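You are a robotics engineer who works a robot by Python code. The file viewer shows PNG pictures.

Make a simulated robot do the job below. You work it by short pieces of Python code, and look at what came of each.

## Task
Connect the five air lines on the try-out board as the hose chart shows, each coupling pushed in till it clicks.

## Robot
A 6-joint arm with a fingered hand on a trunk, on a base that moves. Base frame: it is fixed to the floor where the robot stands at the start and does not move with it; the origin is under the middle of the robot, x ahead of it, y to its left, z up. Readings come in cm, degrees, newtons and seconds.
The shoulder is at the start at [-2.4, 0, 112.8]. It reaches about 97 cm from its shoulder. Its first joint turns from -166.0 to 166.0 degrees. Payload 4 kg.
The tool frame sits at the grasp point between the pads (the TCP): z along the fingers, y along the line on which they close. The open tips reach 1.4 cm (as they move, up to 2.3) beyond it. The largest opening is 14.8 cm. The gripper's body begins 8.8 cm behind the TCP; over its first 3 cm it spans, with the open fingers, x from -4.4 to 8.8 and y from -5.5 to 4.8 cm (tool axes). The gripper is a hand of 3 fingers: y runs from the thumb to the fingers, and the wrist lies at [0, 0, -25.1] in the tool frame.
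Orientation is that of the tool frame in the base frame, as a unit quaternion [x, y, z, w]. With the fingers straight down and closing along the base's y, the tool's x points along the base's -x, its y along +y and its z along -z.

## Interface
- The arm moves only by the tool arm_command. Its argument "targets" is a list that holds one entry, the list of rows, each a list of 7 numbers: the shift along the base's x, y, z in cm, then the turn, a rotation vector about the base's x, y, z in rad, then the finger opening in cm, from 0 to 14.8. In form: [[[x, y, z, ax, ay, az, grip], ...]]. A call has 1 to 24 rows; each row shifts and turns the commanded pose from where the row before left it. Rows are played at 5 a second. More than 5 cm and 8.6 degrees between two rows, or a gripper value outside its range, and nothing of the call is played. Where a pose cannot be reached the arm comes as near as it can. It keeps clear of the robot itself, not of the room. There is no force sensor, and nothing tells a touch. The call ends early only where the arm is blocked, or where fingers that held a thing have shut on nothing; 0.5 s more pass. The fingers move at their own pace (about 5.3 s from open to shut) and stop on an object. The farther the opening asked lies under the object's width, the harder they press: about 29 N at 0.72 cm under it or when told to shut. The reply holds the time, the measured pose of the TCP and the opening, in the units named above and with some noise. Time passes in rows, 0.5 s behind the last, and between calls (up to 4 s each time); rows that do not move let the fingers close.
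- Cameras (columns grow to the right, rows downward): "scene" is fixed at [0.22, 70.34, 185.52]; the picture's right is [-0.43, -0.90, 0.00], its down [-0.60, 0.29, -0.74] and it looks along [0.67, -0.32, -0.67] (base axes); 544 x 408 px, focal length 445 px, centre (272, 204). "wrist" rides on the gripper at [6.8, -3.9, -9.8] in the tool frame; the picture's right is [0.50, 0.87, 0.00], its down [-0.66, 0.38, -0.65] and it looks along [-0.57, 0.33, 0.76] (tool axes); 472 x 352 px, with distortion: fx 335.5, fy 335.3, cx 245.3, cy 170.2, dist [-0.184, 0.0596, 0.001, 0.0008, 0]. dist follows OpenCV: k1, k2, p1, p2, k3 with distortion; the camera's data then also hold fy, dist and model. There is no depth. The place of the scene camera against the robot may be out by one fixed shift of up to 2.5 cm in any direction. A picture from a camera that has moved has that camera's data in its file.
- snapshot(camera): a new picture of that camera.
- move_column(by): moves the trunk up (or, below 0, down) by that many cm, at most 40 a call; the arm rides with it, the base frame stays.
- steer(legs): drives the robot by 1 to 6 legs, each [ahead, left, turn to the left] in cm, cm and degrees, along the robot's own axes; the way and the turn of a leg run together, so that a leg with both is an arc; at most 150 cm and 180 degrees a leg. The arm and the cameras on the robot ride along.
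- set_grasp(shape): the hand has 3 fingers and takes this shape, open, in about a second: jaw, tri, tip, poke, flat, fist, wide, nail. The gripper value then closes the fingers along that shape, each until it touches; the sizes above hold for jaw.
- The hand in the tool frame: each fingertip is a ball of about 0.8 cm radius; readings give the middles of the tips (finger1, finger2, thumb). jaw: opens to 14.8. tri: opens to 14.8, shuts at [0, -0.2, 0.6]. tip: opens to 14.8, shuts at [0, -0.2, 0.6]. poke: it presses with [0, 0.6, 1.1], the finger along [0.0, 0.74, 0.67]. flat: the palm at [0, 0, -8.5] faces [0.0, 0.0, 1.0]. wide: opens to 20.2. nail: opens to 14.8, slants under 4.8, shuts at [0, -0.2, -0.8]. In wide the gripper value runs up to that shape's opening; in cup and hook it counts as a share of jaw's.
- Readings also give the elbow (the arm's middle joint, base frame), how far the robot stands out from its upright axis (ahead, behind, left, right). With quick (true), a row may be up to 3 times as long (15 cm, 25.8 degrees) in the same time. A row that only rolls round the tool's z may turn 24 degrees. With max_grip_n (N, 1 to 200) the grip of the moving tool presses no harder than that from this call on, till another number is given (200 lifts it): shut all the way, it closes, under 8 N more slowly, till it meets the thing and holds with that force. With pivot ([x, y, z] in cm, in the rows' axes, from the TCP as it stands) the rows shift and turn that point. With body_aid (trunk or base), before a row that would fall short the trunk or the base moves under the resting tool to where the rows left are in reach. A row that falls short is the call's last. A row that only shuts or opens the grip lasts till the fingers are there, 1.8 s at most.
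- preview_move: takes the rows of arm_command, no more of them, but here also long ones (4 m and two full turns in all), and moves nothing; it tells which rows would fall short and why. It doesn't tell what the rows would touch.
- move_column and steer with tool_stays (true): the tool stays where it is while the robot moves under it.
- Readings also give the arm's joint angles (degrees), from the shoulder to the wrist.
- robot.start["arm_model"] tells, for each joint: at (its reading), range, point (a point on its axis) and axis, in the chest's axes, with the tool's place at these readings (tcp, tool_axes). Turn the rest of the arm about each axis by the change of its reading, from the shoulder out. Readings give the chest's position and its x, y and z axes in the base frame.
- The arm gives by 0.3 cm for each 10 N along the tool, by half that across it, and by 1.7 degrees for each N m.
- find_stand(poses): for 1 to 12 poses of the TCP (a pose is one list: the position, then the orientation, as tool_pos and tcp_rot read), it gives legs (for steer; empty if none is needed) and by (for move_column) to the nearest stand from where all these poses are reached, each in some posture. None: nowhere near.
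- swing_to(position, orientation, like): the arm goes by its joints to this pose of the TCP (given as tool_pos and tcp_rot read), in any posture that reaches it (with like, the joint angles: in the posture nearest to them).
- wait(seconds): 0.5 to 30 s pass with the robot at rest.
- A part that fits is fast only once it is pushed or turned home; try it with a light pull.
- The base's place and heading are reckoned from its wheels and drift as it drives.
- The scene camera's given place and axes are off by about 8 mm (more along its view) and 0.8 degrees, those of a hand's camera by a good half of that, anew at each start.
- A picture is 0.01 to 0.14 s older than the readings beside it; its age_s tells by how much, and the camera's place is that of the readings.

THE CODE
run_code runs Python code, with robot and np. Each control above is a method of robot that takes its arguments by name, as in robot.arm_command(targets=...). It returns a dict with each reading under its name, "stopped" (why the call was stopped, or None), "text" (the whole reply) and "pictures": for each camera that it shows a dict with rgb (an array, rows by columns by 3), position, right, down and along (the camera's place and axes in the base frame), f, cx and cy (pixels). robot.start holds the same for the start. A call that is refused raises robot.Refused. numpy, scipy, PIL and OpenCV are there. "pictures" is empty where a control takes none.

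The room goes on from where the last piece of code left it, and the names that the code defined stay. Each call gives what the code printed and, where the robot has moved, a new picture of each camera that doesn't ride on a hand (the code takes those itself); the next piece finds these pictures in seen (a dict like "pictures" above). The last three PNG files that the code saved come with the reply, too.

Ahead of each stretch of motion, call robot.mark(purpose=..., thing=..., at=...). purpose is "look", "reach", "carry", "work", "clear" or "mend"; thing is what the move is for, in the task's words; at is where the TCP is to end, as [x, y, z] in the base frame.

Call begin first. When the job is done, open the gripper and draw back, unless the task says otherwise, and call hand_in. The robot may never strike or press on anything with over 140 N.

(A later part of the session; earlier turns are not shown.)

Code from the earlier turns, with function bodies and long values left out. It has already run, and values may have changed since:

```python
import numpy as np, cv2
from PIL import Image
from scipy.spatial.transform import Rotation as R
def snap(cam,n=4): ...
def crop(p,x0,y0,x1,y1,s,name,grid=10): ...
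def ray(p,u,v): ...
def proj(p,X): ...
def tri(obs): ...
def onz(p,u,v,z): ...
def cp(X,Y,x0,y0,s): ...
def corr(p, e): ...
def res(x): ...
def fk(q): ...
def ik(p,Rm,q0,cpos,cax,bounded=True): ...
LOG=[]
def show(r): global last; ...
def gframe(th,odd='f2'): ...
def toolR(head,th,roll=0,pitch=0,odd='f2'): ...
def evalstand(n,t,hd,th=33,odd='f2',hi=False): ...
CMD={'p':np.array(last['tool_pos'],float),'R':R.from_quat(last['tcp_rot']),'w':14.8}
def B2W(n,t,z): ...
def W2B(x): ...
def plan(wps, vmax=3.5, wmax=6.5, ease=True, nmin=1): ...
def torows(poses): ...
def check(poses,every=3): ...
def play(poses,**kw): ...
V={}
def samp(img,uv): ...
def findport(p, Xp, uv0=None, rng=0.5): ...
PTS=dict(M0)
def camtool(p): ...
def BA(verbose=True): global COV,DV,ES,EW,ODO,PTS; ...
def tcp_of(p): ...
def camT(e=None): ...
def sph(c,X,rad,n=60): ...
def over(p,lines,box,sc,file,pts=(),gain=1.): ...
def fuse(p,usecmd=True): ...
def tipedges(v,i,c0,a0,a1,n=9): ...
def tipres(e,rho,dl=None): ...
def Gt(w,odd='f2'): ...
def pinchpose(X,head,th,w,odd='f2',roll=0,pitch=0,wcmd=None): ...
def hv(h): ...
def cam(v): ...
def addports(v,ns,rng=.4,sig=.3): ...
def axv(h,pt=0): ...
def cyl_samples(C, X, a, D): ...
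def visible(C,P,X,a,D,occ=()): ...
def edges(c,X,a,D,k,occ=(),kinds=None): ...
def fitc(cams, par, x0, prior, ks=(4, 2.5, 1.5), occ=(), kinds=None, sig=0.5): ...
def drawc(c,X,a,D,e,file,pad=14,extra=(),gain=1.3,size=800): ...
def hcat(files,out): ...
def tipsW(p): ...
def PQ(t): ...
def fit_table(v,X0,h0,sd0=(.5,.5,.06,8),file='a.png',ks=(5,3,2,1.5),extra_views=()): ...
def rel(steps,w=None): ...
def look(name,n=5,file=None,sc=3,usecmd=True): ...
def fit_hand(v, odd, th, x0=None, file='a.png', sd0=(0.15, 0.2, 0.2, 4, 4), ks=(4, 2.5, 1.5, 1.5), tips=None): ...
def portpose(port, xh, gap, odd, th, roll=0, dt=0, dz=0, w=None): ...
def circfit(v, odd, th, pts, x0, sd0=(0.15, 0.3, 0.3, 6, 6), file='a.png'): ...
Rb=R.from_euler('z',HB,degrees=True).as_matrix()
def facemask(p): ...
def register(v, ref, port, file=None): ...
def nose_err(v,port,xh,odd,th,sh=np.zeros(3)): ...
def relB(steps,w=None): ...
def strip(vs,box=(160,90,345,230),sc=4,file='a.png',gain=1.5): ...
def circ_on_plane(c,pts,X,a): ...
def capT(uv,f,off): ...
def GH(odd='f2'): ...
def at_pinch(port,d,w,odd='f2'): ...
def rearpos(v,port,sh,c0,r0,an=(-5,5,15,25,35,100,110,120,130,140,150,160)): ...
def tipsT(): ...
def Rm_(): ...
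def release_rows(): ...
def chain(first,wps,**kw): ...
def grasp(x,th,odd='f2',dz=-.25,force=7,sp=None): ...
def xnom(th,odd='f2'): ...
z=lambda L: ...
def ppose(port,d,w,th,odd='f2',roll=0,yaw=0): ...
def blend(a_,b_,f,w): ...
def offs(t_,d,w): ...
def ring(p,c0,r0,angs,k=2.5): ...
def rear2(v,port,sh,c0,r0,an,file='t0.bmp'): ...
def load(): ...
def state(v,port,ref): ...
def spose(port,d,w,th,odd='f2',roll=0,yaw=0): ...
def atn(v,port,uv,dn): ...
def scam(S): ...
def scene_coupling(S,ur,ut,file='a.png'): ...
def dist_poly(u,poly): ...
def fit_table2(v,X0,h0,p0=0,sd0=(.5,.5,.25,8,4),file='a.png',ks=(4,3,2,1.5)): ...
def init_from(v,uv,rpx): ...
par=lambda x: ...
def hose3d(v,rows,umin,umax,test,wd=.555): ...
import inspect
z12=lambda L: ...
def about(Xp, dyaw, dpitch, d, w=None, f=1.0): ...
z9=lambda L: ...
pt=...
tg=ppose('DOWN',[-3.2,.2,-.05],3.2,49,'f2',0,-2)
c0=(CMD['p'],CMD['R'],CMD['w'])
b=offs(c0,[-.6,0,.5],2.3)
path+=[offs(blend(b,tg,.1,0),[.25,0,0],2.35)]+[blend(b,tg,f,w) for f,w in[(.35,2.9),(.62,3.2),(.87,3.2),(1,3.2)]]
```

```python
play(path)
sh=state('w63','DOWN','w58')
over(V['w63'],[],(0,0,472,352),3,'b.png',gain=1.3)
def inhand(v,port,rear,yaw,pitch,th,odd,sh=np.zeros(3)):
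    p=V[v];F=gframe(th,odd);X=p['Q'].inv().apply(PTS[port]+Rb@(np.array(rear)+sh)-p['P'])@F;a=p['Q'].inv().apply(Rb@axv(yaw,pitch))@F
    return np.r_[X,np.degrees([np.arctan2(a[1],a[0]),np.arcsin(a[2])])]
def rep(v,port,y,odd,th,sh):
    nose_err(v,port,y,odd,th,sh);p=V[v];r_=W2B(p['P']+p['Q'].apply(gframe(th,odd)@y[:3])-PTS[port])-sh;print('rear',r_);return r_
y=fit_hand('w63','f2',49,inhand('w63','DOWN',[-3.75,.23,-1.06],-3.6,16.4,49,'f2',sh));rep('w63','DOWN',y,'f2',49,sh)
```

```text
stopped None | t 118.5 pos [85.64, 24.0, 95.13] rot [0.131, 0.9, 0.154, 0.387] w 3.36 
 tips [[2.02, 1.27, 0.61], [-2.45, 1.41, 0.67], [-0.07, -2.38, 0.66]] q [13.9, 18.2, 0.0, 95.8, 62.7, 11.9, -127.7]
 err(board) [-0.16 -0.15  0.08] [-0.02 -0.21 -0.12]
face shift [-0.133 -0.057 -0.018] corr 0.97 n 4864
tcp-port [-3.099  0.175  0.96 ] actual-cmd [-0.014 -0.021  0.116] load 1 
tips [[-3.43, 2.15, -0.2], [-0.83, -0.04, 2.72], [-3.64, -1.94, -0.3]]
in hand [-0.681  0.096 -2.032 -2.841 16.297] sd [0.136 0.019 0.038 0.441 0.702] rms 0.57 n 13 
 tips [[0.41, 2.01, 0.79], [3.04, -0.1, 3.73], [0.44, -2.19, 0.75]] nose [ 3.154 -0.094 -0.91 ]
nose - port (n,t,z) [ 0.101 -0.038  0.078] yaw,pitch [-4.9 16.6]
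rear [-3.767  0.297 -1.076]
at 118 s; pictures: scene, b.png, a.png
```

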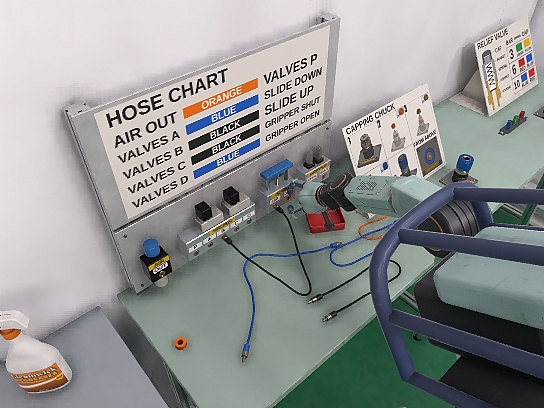

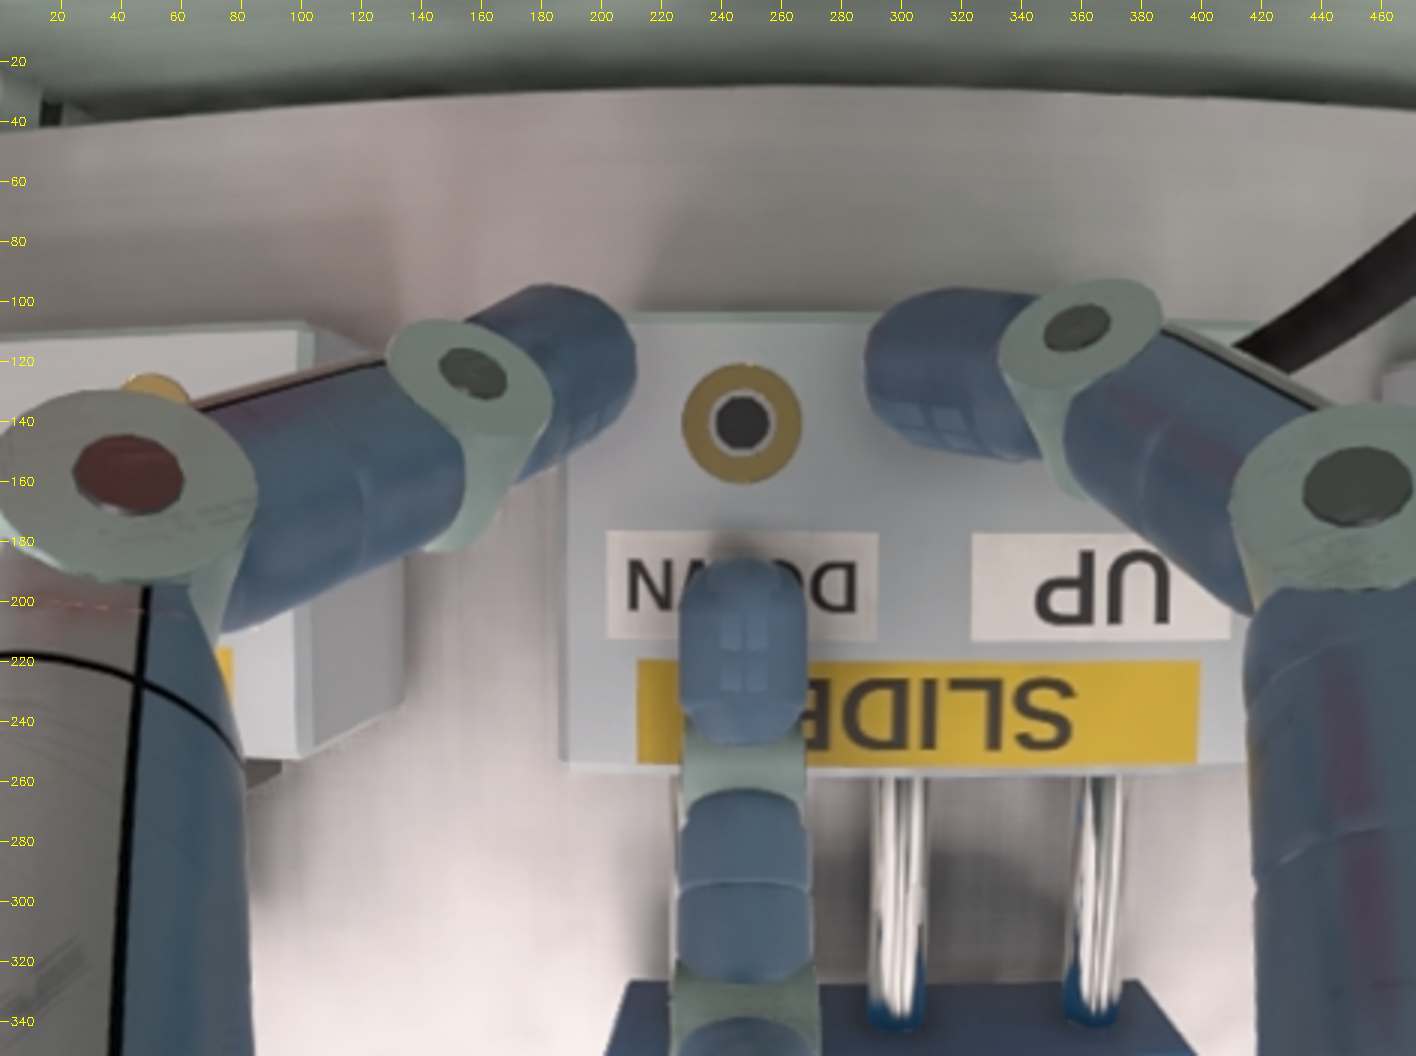

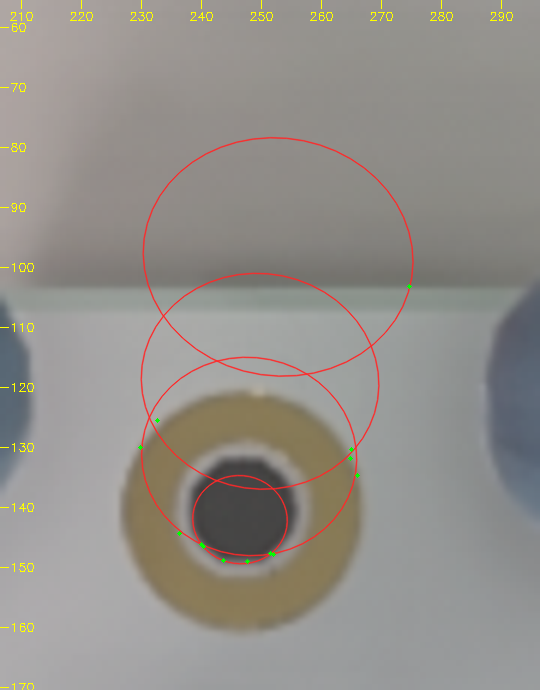

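```python
S=snap('scene',8);crop(S,200,180,440,380,5,'c.png',20)
over(V['w56'],[],(190,60,320,220),6,'t0.bmp',gain=1.6);over(V['w44'],[],(190,60,320,220),6,'t1.bmp',gain=1.6);hcat(['t0.bmp','t1.bmp'],'a.png')
strip(['w14','w26','w48','w59'],(205,85,300,185),5,'b.png',gain=1.9)
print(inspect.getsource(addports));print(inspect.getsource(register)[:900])
```

```text
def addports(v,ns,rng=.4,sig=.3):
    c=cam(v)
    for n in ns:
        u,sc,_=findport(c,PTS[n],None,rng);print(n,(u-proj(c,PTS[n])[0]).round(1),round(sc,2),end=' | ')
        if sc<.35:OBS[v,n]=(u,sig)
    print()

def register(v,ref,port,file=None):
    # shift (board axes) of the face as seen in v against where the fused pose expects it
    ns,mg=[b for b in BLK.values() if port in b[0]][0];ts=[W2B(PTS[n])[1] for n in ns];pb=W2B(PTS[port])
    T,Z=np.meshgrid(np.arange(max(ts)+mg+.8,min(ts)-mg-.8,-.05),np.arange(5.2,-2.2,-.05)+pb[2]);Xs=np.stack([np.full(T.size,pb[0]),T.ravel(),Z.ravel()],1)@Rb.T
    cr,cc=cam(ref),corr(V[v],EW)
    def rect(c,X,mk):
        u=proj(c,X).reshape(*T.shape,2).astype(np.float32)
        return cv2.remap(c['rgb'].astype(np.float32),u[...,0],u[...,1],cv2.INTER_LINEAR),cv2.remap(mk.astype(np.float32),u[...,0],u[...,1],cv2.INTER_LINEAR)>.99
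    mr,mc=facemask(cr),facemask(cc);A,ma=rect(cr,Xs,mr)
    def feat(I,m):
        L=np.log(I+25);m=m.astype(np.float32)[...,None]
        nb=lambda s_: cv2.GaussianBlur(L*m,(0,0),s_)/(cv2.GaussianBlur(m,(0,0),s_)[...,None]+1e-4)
at 118 s; pictures: c.png, a.png, b.png
```

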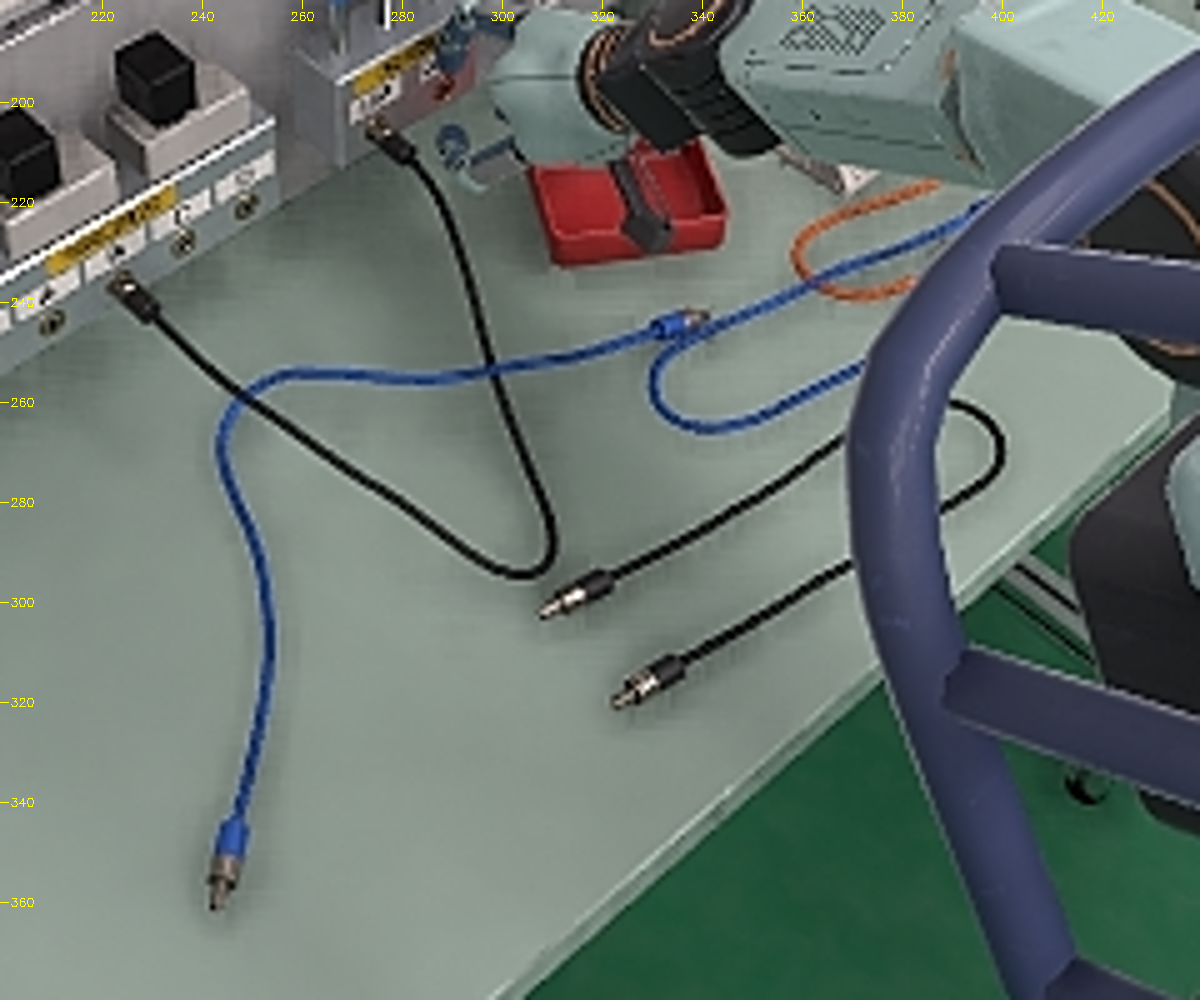

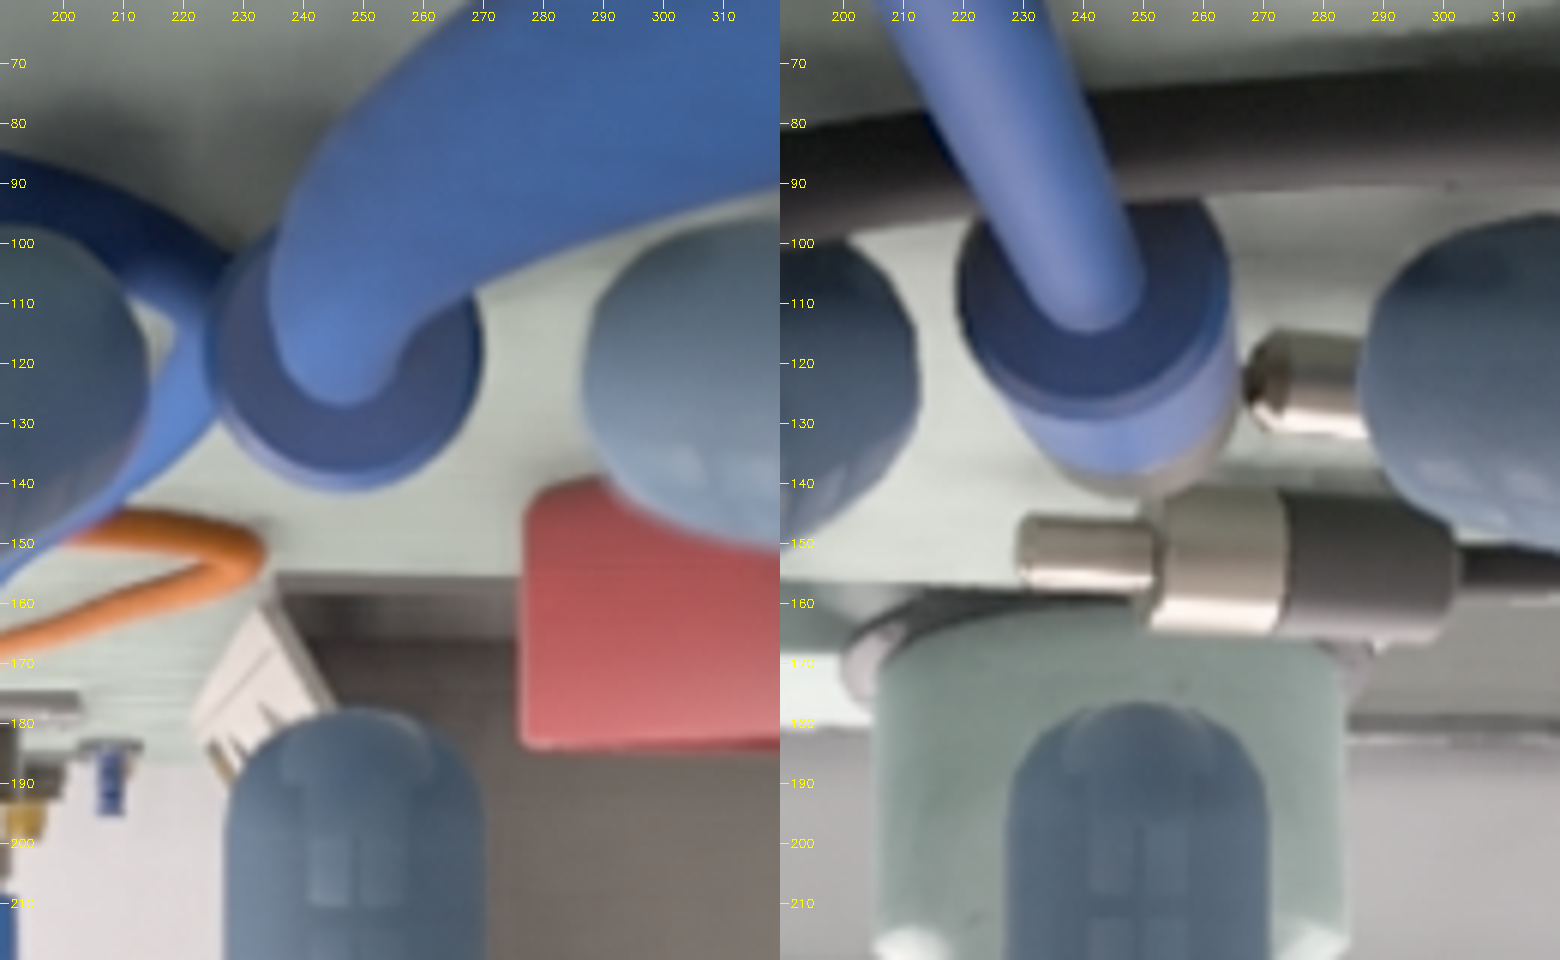

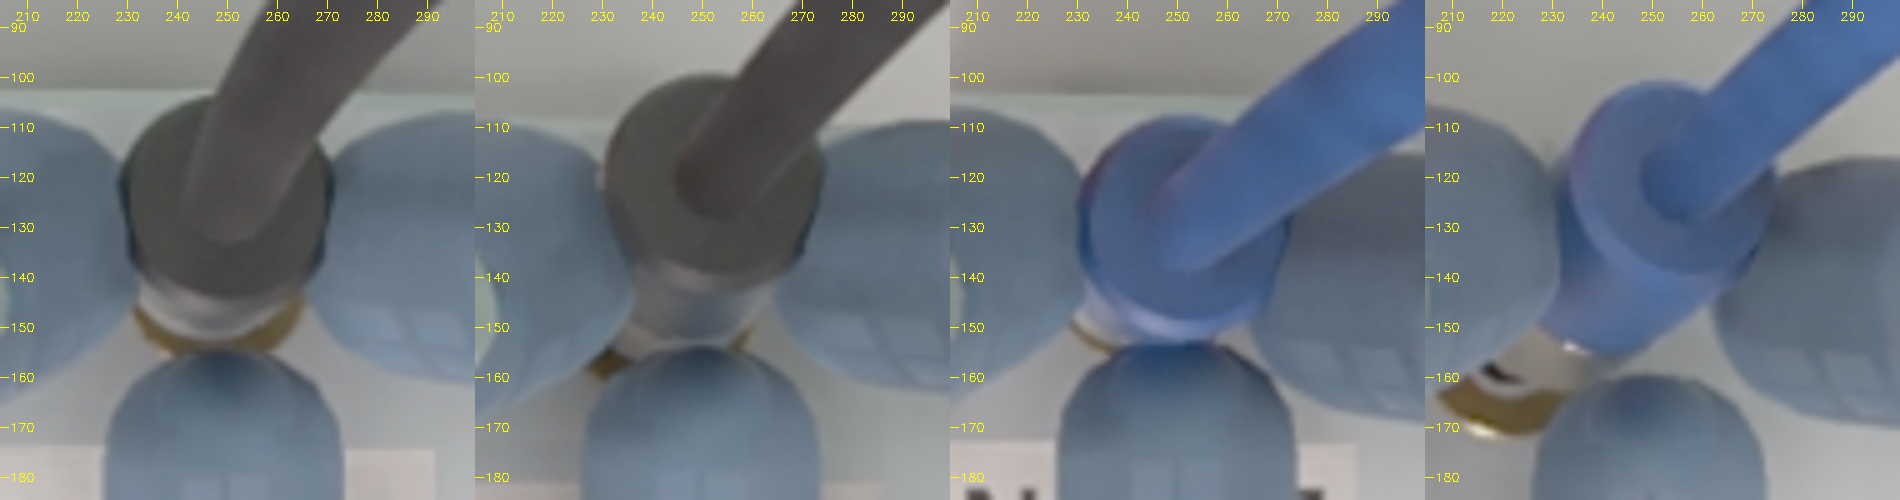

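```python
def topview(S,file,zz=85.4,sc=14,tr=(56,-42),nr=(94,48)):
    c=scam(S);T,N=np.meshgrid(np.arange(tr[0],tr[1],-1/sc),np.arange(nr[0],nr[1],-1/sc));X=np.stack([N.ravel(),T.ravel(),np.full(T.size,zz)],1)@Rb.T
    u=proj(c,X).reshape(*T.shape,2).astype(np.float32);a=cv2.remap(S['rgb'],u[...,0],u[...,1],cv2.INTER_CUBIC)
    for t in range(-60,60,5):
        x=int((tr[0]-t)*sc);cv2.line(a,(x,0),(x,8),(255,255,0));cv2.putText(a,str(t),(x-10,20),0,.4,(255,255,0))
        for n in range(45,95,5):cv2.circle(a,(x,int((nr[0]-n)*sc)),1,(255,255,0),-1)
    for n in range(45,95,5):cv2.putText(a,str(n),(2,int((nr[0]-n)*sc)+4),0,.4,(255,255,0))
    Image.fromarray(a).save(file)
topview(S,'a.png')
S0=robot.start['pictures']['scene'];topview(S0,'b.png')
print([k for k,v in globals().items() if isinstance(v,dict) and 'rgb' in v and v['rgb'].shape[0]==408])
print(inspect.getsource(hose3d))
```

```text
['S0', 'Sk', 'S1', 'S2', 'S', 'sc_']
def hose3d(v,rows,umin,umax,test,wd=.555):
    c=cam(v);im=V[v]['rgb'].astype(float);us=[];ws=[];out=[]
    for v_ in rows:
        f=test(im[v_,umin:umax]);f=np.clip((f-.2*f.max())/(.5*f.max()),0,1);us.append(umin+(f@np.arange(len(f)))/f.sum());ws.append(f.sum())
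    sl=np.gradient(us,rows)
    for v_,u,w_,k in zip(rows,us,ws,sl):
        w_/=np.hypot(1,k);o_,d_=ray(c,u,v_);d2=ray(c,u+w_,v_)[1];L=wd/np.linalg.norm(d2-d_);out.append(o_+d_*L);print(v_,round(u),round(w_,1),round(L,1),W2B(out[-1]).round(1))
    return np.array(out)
at 118 s; pictures: a.png, b.png
```

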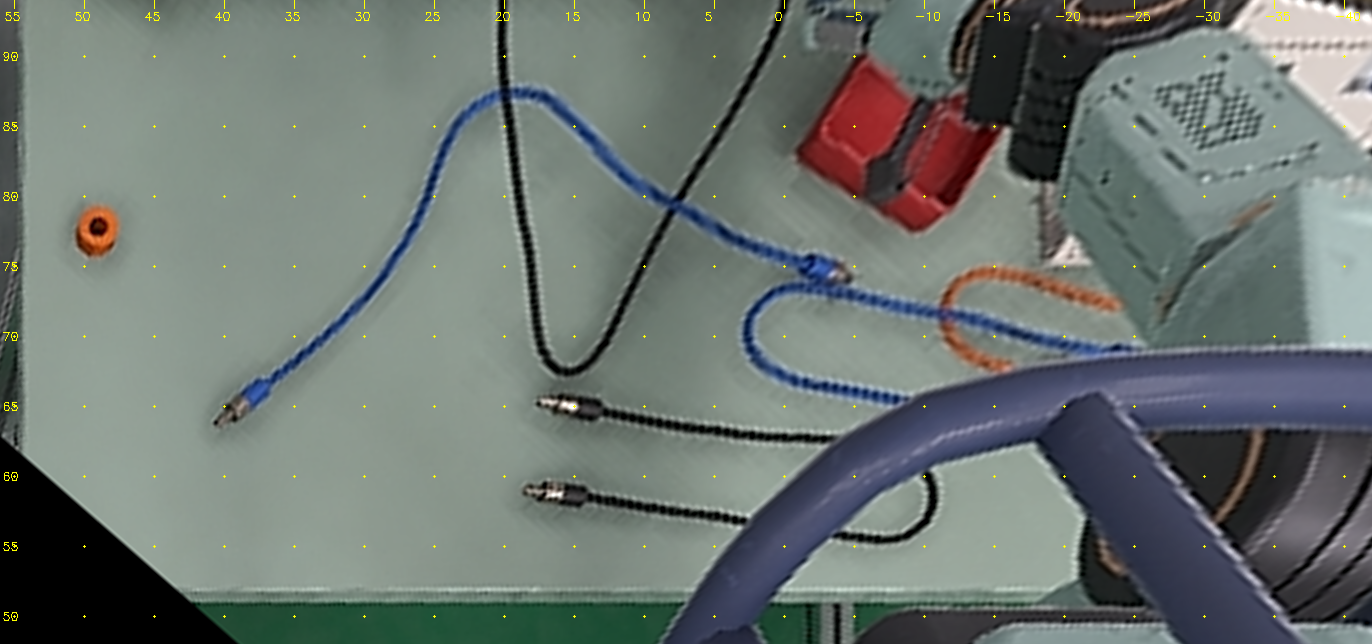

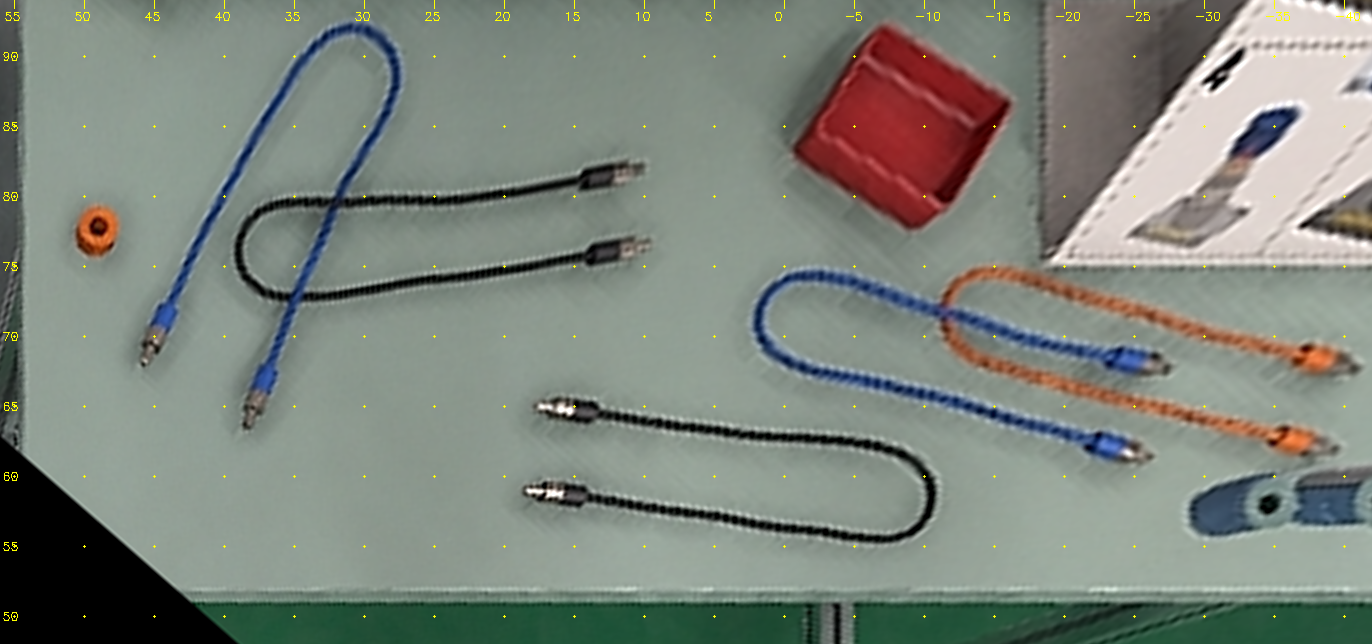

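```python
NS=24;HL=55.;DL=HL/NS
def skew(v):
    M=np.zeros(v.shape[:-1]+(3,3));M[...,0,1]=-v[...,2];M[...,0,2]=v[...,1];M[...,1,0]=v[...,2];M[...,1,2]=-v[...,0];M[...,2,0]=-v[...,1];M[...,2,1]=v[...,0];return M
class Rod:
    # board frame, z over the bench. bodies 0 (coupling), 1..NS hose, NS+1 coupling; body x runs from end 0 to end 1
    EI=60.;GJ=45.;w=.004;mg=.3;mu=.7
    def __init__(s,x0,head,sign):
        sj=np.arange(NS+1)*DL;lo=np.clip(sj-DL/2,0,HL);hi=np.clip(sj+DL/2,0,HL);b0,b1=HL/2-5.2,HL/2+5.2
        s.rest=R.from_euler('z',(sign*np.pi*np.clip(np.minimum(hi,b1)-np.maximum(lo,b0),0,None)/10.4)[:,None]);s.lj=hi-lo
        Q=[R.from_euler('z',head+180,degrees=True)]
        for j in range(NS+1):Q.append(Q[-1]*s.rest[j])
        s.Q=R.concatenate(Q);s.x0=np.array(x0,float);s.cl=[None,None];s.N=None
    def pts(s):
        d=s.Q.as_matrix()[:,:,0];C=np.zeros((NS+3,NS+2));C[0,0]=-2.8
        for i in range(2,NS+3):C[i]=C[i-1];C[i,i-1]=DL if i<NS+2 else 2.8
        return s.x0+C@d,np.concatenate([np.tile(np.eye(3),(NS+3,1,1)),(-C[:,:,None,None]*skew(d)[None]).transpose(0,2,1,3).reshape(NS+3,3,-1)],2)
    def end(s,e):
        X=s.pts()[0];return (X[1],s.Q[0]) if e==0 else (X[-2],s.Q[-1])
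    def head(s,e):
        a=s.end(e)[1].apply([1 if e else -1,0,0]);return np.degrees(np.arctan2(a[1],a[0]))
    def step(s,it=12):
        Xp=s.pts()[0];n=3*(NS+3);W=np.r_[s.mg/2,s.mg/2,np.full(NS-1,s.w*DL),s.mg/2,s.mg/2];rad=np.r_[.75,.75,np.full(NS-1,.3),.75,.75];kc=5.
        for k in range(it):
            X,J=s.pts();H=np.eye(n)*.3;H[:3,:3]*=.001;g=W@J[:,2,:];M=s.Q.as_matrix()
            e=(s.rest.inv()*s.Q[:-1].inv()*s.Q[1:]).as_rotvec()
            for j in range(NS+1):
                K=np.array([s.GJ,s.EI,s.EI])/DL;Kw=M[j+1]*K@M[j+1].T;m=M[j+1]@(K*e[j]);a=slice(3+3*j,6+3*j);b=slice(6+3*j,9+3*j)
                H[a,a]+=Kw;H[b,b]+=Kw;H[a,b]-=Kw;H[b,a]-=Kw;g[b]+=m;g[a]-=m
            pen=rad-X[:,2];Nn=kc*np.clip(pen,0,None);s.N=np.minimum(Nn,.5) if s.N is None else .7*s.N+.3*np.minimum(Nn,.5)
            for i in range(NS+3):
                if pen[i]>-.01:H+=kc*np.outer(J[i,2],J[i,2]);g-=Nn[i]*J[i,2]
                if s.N[i]>1e-5:
                    dx=(X-Xp)[i,:2];kf=s.mu*s.N[i]/max(np.linalg.norm(dx),.01 if k else .1);H+=kf*J[i,:2].T@J[i,:2];g+=kf*dx@J[i,:2]
            s.F=[None,None]
            for q,(i,b) in enumerate(((1,0),(NS+1,NS+1))):
                if s.cl[q] is not None:
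                    P,Q=s.cl[q];H+=100*J[i].T@J[i];g+=100*(X[i]-P)@J[i];a=slice(3+3*b,6+3*b);er=(s.Q[b]*Q.inv()).as_rotvec();H[a,a]+=3000*np.eye(3);g[a]+=3000*er
                    s.F[q]=(100*(X[i]-P),3000*er)
            d=-np.linalg.solve(H,g);f=min(1,.15/np.abs(d[3:]).max());s.x0=s.x0+f*d[:3];s.Q=R.from_rotvec(f*d[3:].reshape(-1,3))*s.Q
    def carry(s,e,wps,log=None,pr=True):
        # wps: (rear n,t,z over bench, unwrapped heading[,roll]); the first heading is taken near wps[0]'s
        P0,Q0=s.end(e);h0=s.head(e);h0+=360*np.round((wps[0][3]-h0)/360);cur=np.r_[P0,h0,0]
        for wp in wps:
            wp=np.r_[wp,0][:5].astype(float);m=int(max(np.linalg.norm((wp-cur)[:3])/1.,np.abs(wp-cur)[3:].max()/4,2));mx=np.zeros(3)
            for f in np.r_[np.arange(1,m+1)/m,1,1]:
                c=cur+(wp-cur)*f;Rh=R.from_euler('ZX',c[3:],degrees=True);s.cl[e]=(c[:3],Rh*R.from_euler('z',-h0,degrees=True)*Q0);s.step()
                Mh=Rh.inv().apply(s.F[e][1]);mx=np.maximum(mx,np.abs(Mh))
            cur=wp
            if log is not None:log.append(s.pts()[0])
            if pr:print(wp,'F',Rh.inv().apply(s.F[e][0]).round(2),'M roll,pitch,yaw',Mh.round(1),'max',mx.round(1),'| far',s.end(1-e)[0].round(0),round(s.head(1-e)))
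def drawrods(S,logs,file):
    topview(S,file);a=np.array(Image.open(file));c=scam(S);o=W2B(c['position'])
    for k,X in enumerate(logs):
        Y=X+[0,0,85.03];Y=o+(Y-o)*((85.4-o[2])/(Y[:,2]-o[2]))[:,None];u=np.c_[(56-Y[:,1])*14,(94-Y[:,0])*14].astype(np.int32)
        col=[(255,0,0),(255,255,0),(0,255,0),(0,255,255),(255,0,255),(255,255,255),(255,128,0)][k%7];cv2.polylines(a,[u],False,col,1,cv2.LINE_AA);cv2.line(a,tuple(u[0]),tuple(u[1]),col,5);cv2.line(a,tuple(u[-1]),tuple(u[-2]),col,5)
    Image.fromarray(a).save(file)
import time,copy
t0=time.time()
r=Rod([68,36.8,.75],162,+1);print(r.end(1)[0]);lg=[r.pts()[0]]
r.carry(0,[(67,36,4,162),(64,24,8,230),(72,8,10,310),(88,.2,9.15,360)],lg)
print(time.time()-t0)
drawrods(S,lg,'a.png')
```

```text
[70.051 43.113  0.75 ]
[ 67.  36.   4. 162.   0.] F [-0.12 -0.02 -0.43] M roll,pitch,yaw [ 0.1 -0.9 -0. ] max [0.1 0.9 0.3] | far [70. 43.  1.] 160
[ 64.  24.   8. 230.   0.] F [-0.04  0.23 -0.48] M roll,pitch,yaw [ 0.3 -1.9 -4.7] max [0.3 1.9 4.8] | far [68. 44.  1.] 147
[ 72.   8.  10. 310.   0.] F [ 0.15  0.15 -0.43] M roll,pitch,yaw [-0.  -2.5 -7.1] max [0.3 2.5 7.1] | far [66. 44.  1.] 129
[ 88.     0.2    9.15 360.     0.  ] F [ 0.05  0.24 -0.44] M roll,pitch,yaw [-0.4 -2.  -7.4] max [0.4 2.5 7.4] | far [63. 38.  1.] 124
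0.4738476276397705
at 118 s; pictures: a.png
```

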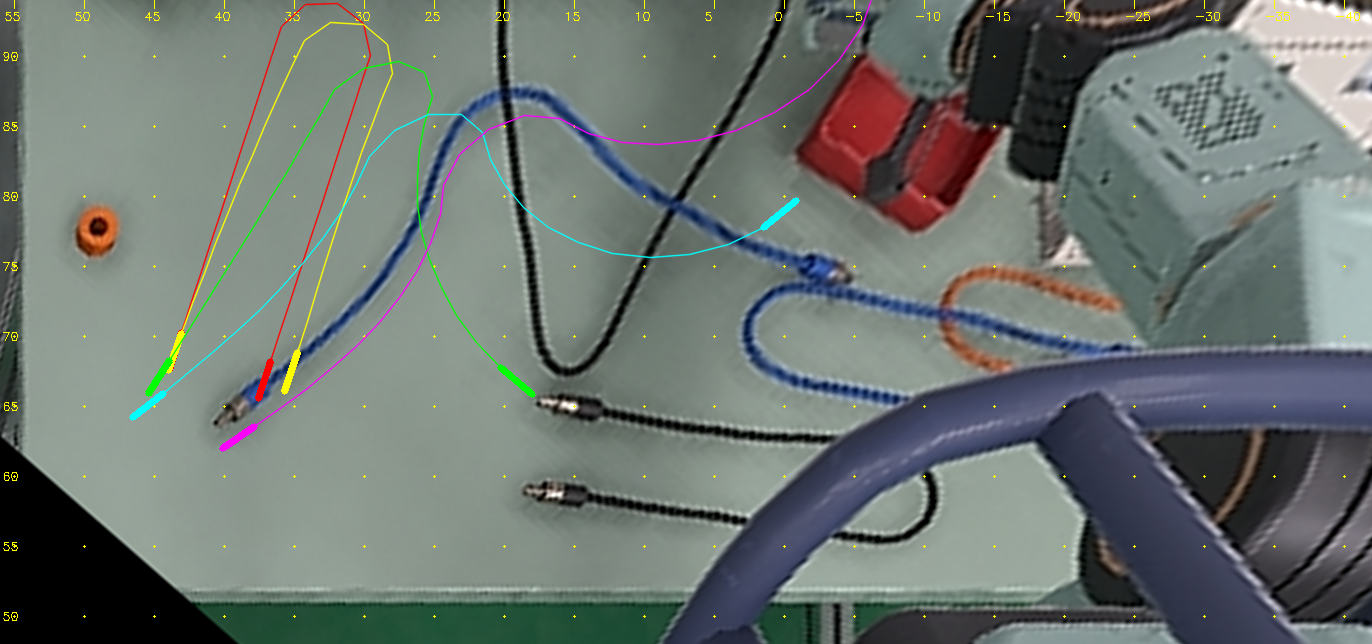

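```python
TP={k:W2B(v)-[0,0,85.03] for k,v in PTS.items() if k in('OUT','P','A','B','C','D','UP','DOWN','OPEN','SHUT')}
def at(port,gap=0,h=0,roll=0): return (TP[port][0]-4.05-gap,TP[port][1],TP[port][2],h,roll)
lg=[]
for w_ in(.002,.006,.015):
    Rod.w=w_
    r=Rod([81,14,.75],-82,+1);print(r.end(1)[0])
    r.carry(0,[(82,16,6,-70),at('B',3),at('B',-1.2)],pr=False);r.carry(1,[(77,12,6,-70),at('UP',3),at('UP',-1.2)]);lg.append(r.pts()[0])
    r=Rod([68,36.8,.75],162,+1);r.carry(0,[(67,36,4,162),(64,24,8,230),(72,8,10,310),at('DOWN',0,360)],pr=False);print(r.F[0]);lg.append(r.pts()[0])
    print(proj(scam(S),(r.pts()[0][1::3]+[0,0,85.03])@Rb.T).round(0).tolist())
drawrods(S,lg,'a.png')
c=cam('w62');over(V['w62'],[proj(c,(X[-7:]+[0,0,85.03])@Rb.T) for X in lg[0::2]],(0,0,472,352),2,'b.png')
```

```text
[74.427 13.076  0.75 ]
[ 77.  12.   6. -70.   0.] F [ 0.14 -0.02 -0.36] M roll,pitch,yaw [ 0.1 -0.5  1.3] max [0.1 0.5 1.3] | far [89. 24.  9.] 0
[85.118  5.519  9.18   0.     0.   ] F [ 0.14  0.19 -0.39] M roll,pitch,yaw [-0.9 -0.8 -3.6] max [0.9 0.8 3.6] | far [89. 24.  9.] 0
[89.318  5.519  9.18   0.     0.   ] F [-0.    0.2  -0.39] M roll,pitch,yaw [-0.7 -1.  -2.5] max [0.9 1.  3.3] | far [89. 24.  9.] 0
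(array([ 0.052,  0.204, -0.39 ]), array([-0.272, -1.759, -7.104]))
[[297.0, 204.0], [303.0, 222.0], [292.0, 241.0], [272.0, 254.0], [252.0, 267.0], [258.0, 286.0], [266.0, 306.0], [266.0, 329.0], [262.0, 355.0]]
[74.427 13.076  0.75 ]
[ 77.  12.   6. -70.   0.] F [ 0.16 -0.01 -0.4 ] M roll,pitch,yaw [-0.1 -1.4  0.9] max [0.1 1.4 0.9] | far [89. 24.  9.] 0
[85.118  5.519  9.18   0.     0.   ] F [ 0.15  0.19 -0.44] M roll,pitch,yaw [-0.4 -1.8 -3.7] max [0.4 1.8 3.7] | far [89. 24.  9.] 0
[89.318  5.519  9.18   0.     0.   ] F [ 0.01  0.21 -0.47] M roll,pitch,yaw [-0.3 -1.8 -2.7] max [0.4 1.8 3.5] | far [89. 24.  9.] 0
(array([ 0.053,  0.277, -0.483]), array([-0.518, -2.194, -7.592]))
[[297.0, 204.0], [302.0, 223.0], [291.0, 242.0], [270.0, 254.0], [250.0, 265.0], [252.0, 285.0], [257.0, 305.0], [253.0, 328.0], [244.0, 353.0]]
[74.427 13.076  0.75 ]
[ 77.  12.   6. -70.   0.] F [ 0.   -0.01 -0.54] M roll,pitch,yaw [-0.1 -1.8  0.7] max [0.1 1.8 0.7] | far [89. 24.  9.] 0
[85.118  5.519  9.18   0.     0.   ] F [ 0.06  0.26 -0.62] M roll,pitch,yaw [-0.1 -2.9 -3.9] max [0.1 2.9 4. ] | far [89. 24.  9.] 0
[89.318  5.519  9.18   0.     0.   ] F [-0.09  0.26 -0.65] M roll,pitch,yaw [-0.1 -2.8 -2.9] max [0.1 2.9 3.7] | far [89. 24.  9.] 0
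(array([ 0.033,  0.451, -0.699]), array([-0.881, -3.12 , -8.27 ]))
[[297.0, 204.0], [301.0, 223.0], [289.0, 243.0], [269.0, 255.0], [248.0, 265.0], [248.0, 285.0], [249.0, 305.0], [242.0, 328.0], [231.0, 352.0]]
at 118 s; pictures: a.png, b.png
```

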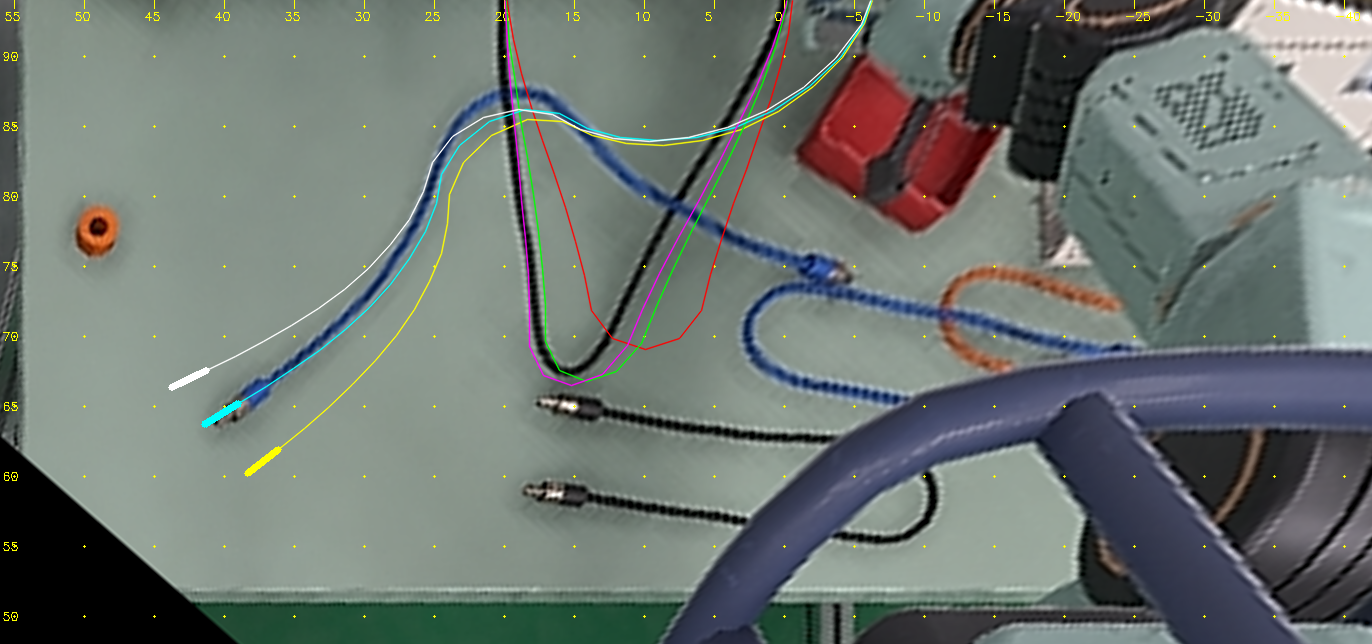

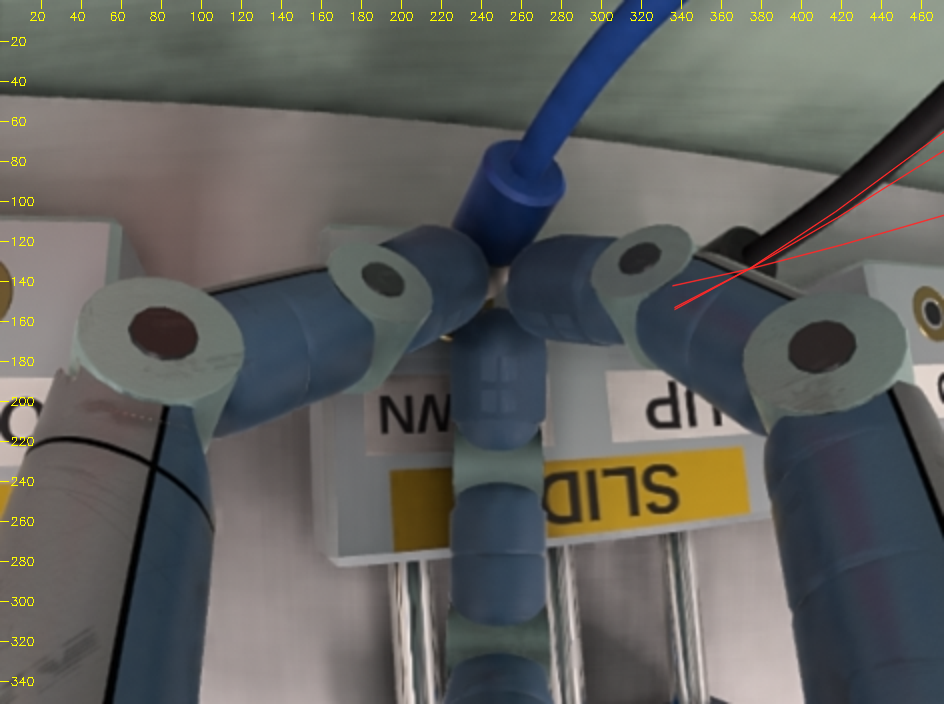

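```python
Rod.w=.01
def b1now():
    r=Rod([68,36.8,.75],162,+1);r.carry(0,[(67,36,4,162),(64,24,8,230),(72,8,10,310),at('DOWN',0,360),(75,-1.2,.75,250)],pr=False);r.carry(1,[(66.3,37.2,.75,133)],pr=False);r.cl=[None,None]
    for i in range(4):r.step()
    return r
r0=b1now();print(r0.end(0)[0],r0.head(0),r0.end(1)[0],r0.head(1))
print('a');r=copy.deepcopy(r0);lg=[r.pts()[0]];r.carry(0,[(76,1,7,-90),at('DOWN',3),at('DOWN',-1.2)],lg);r.carry(1,[(68,37,6,120),(76,34,10,60),at('A',3),at('A',-1.2)],lg);drawrods(S,lg,'a.png');print(lg[-1].round(0).T)
print('b');r=copy.deepcopy(r0);lg=[r.pts()[0]];r.carry(1,[(68,37,6,120),(76,34,10,60),at('A',3),at('A',-1.2)],lg);P=r.end(0)[0];r.carry(0,[(P[0],P[1],7,r.head(0)),at('DOWN',3),at('DOWN',-1.2)],lg);drawrods(S,lg,'b.png')
print('c');r=copy.deepcopy(r0);lg=[r.pts()[0]];r.carry(0,[(76,1,7,-100),(78,16,12,-50),at('A',3),at('A',-1.2)],lg);P=r.end(1)[0];r.carry(1,[(P[0],P[1],7,r.head(1)%360),(62,15,10,270),at('DOWN',3,360),at('DOWN',-1.2,360)],lg);drawrods(S,lg,'c.png')
```

```text
[74.964 -1.137  0.679] -109.3404023666629 [66.292 37.166  0.679] 134.5743155260082
a
[ 76.   1.   7. -90.   0.] F [-0.01 -0.03 -0.52] M roll,pitch,yaw [-0.2 -1.8 -2.4] max [0.2 1.8 2.4] | far [66. 37.  1.] 138
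[85.136  0.118  9.18   0.     0.   ] F [ 0.23  0.18 -0.53] M roll,pitch,yaw [-0.5 -3.1 -8.7] max [0.5 3.1 8.8] | far [66. 37.  1.] 133
[89.336  0.118  9.18   0.     0.   ] F [ 0.11  0.1  -0.49] M roll,pitch,yaw [-0.5 -2.5 -7.3] max [0.5 2.9 8.2] | far [66. 37.  1.] 131
[ 68.  37.   6. 120.   0.] F [ 0.15  0.2  -0.39] M roll,pitch,yaw [ 0.3 -1.2  0.6] max [0.3 1.2 0.6] | far [89.  0.  9.] 0
[76. 34. 10. 60.  0.] F [ 0.27  0.56 -0.21] M roll,pitch,yaw [ 1.2 -2.3  3.3] max [1.2 2.3 3.3] | far [89.  0.  9.] 0
[85.121 28.817  9.176  0.     0.   ] F [-0.21  0.88  0.2 ] M roll,pitch,yaw [ 2.  -0.8  2.2] max [2.  2.2 3.2] | far [89.  0.  9.] 0
[89.321 28.817  9.176  0.     0.   ] F [-0.12  1.01  0.33] M roll,pitch,yaw [ 2.3  0.9 -0.3] max [2.3 0.9 1.5] | far [89.  0.  9.] 0
[[92. 89. 87. 85. 84. 83. 82. 83. 83. 85. 86. 88. 89. 89. 88. 85. 83. 81. 80. 79. 79. 81. 83. 85. 87. 89. 92.]
 [ 0.  0.  1.  2.  3.  5.  7.  9. 11. 13. 14. 15. 17. 19. 21. 22. 22. 22. 23. 24. 26. 27. 28. 29. 29. 29. 29.]
 [ 9.  9.  9.  8.  7.  6.  5.  4.  3.  3.  2.  1.  1.  0.  0.  1.  1.  2.  4.  5.  7.  8.  9.  9.  9.  9.  9.]]
b
[ 68.  37.   6. 120.   0.] F [-0.06  0.07 -0.51] M roll,pitch,yaw [ 0.2 -1.6  1.6] max [0.2 1.6 1.6] | far [75. -1.  1.] -110
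[76. 34. 10. 60.  0.] F [ 0.22  0.07 -0.43] M roll,pitch,yaw [ 0.  -2.8  6.3] max [0.2 2.8 6.3] | far [75. -1.  1.] -122
[85.121 28.817  9.176  0.     0.   ] F [ 0.24  0.39 -0.15] M roll,pitch,yaw [-1.1 -3.5  8.3] max [1.2 3.5 8.3] | far [74. -1.  1.] -128
[89.321 28.817  9.176  0.     0.   ] F [ 0.2   0.33 -0.12] M roll,pitch,yaw [-1.9 -2.6  7.2] max [1.9 3.2 8. ] | far [74. -1.  1.] -128
[  74.347   -1.291    7.    -127.501    0.   ] F [ 0.18 -0.15 -0.46] M roll,pitch,yaw [ 0.2 -2.1 -0.5] max [0.2 2.2 0.6] | far [89. 29.  9.] 0
[85.136  0.118  9.18   0.     0.   ] F [ 0.18 -0.53  0.02] M roll,pitch,yaw [-0.6 -4.1 -6.4] max [0.8 4.3 7.3] | far [89. 29.  9.] 0
[89.336  0.118  9.18   0.     0.   ] F [ 0.04 -0.76  0.19] M roll,pitch,yaw [-0.9 -1.6 -3.3] max [0.9 3.4 5.5] | far [89. 29.  9.] 0
c
[  76.    1.    7. -100.    0.] F [-0.04 -0.08 -0.52] M roll,pitch,yaw [-0.2 -1.8 -1.3] max [0.2 1.8 1.3] | far [66. 37.  1.] 138
[ 78.  16.  12. -50.   0.] F [ 0.31  0.04 -0.42] M roll,pitch,yaw [ 0.9 -3.6 -7.2] max [0.9 3.6 7.2] | far [66. 37.  1.] 168
[85.121 28.817  9.176  0.     0.   ] F [ 0.14 -0.24  0.2 ] M roll,pitch,yaw [ 3.5 -5.1 -3.6] max [3.7 5.7 7.2] | far [66. 37.  1.] 167
[89.321 28.817  9.176  0.     0.   ] F [ 0.07 -0.36  0.27] M roll,pitch,yaw [ 3.6 -2.5 -2.2] max [3.6 4.3 3.2] | far [66. 37.  1.] 167
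[ 66.099  37.038   7.    166.675   0.   ] F [-0.17 -0.03 -0.59] M roll,pitch,yaw [ 0.1 -2.2  1. ] max [0.1 2.2 1.1] | far [89. 29.  9.] 0
[ 62.  15.  10. 270.   0.] F [-0.01  0.23 -0.53] M roll,pitch,yaw [-2.6 -2.1 -3.5] max [2.6 2.5 3.5] | far [89. 29.  9.] 0
[ 85.136   0.118   9.18  360.      0.   ] F [ 0.1   0.45 -0.55] M roll,pitch,yaw [-2.9 -0.7 -7.2] max [2.9 2.1 7.3] | far [89. 29.  9.] 0
[ 89.336   0.118   9.18  360.      0.   ] F [-0.02  0.45 -0.55] M roll,pitch,yaw [-2.9 -0.9 -6.3] max [2.9 0.9 7. ] | far [89. 29.  9.] 0
at 118 s; pictures: a.png, b.png, c.png
```

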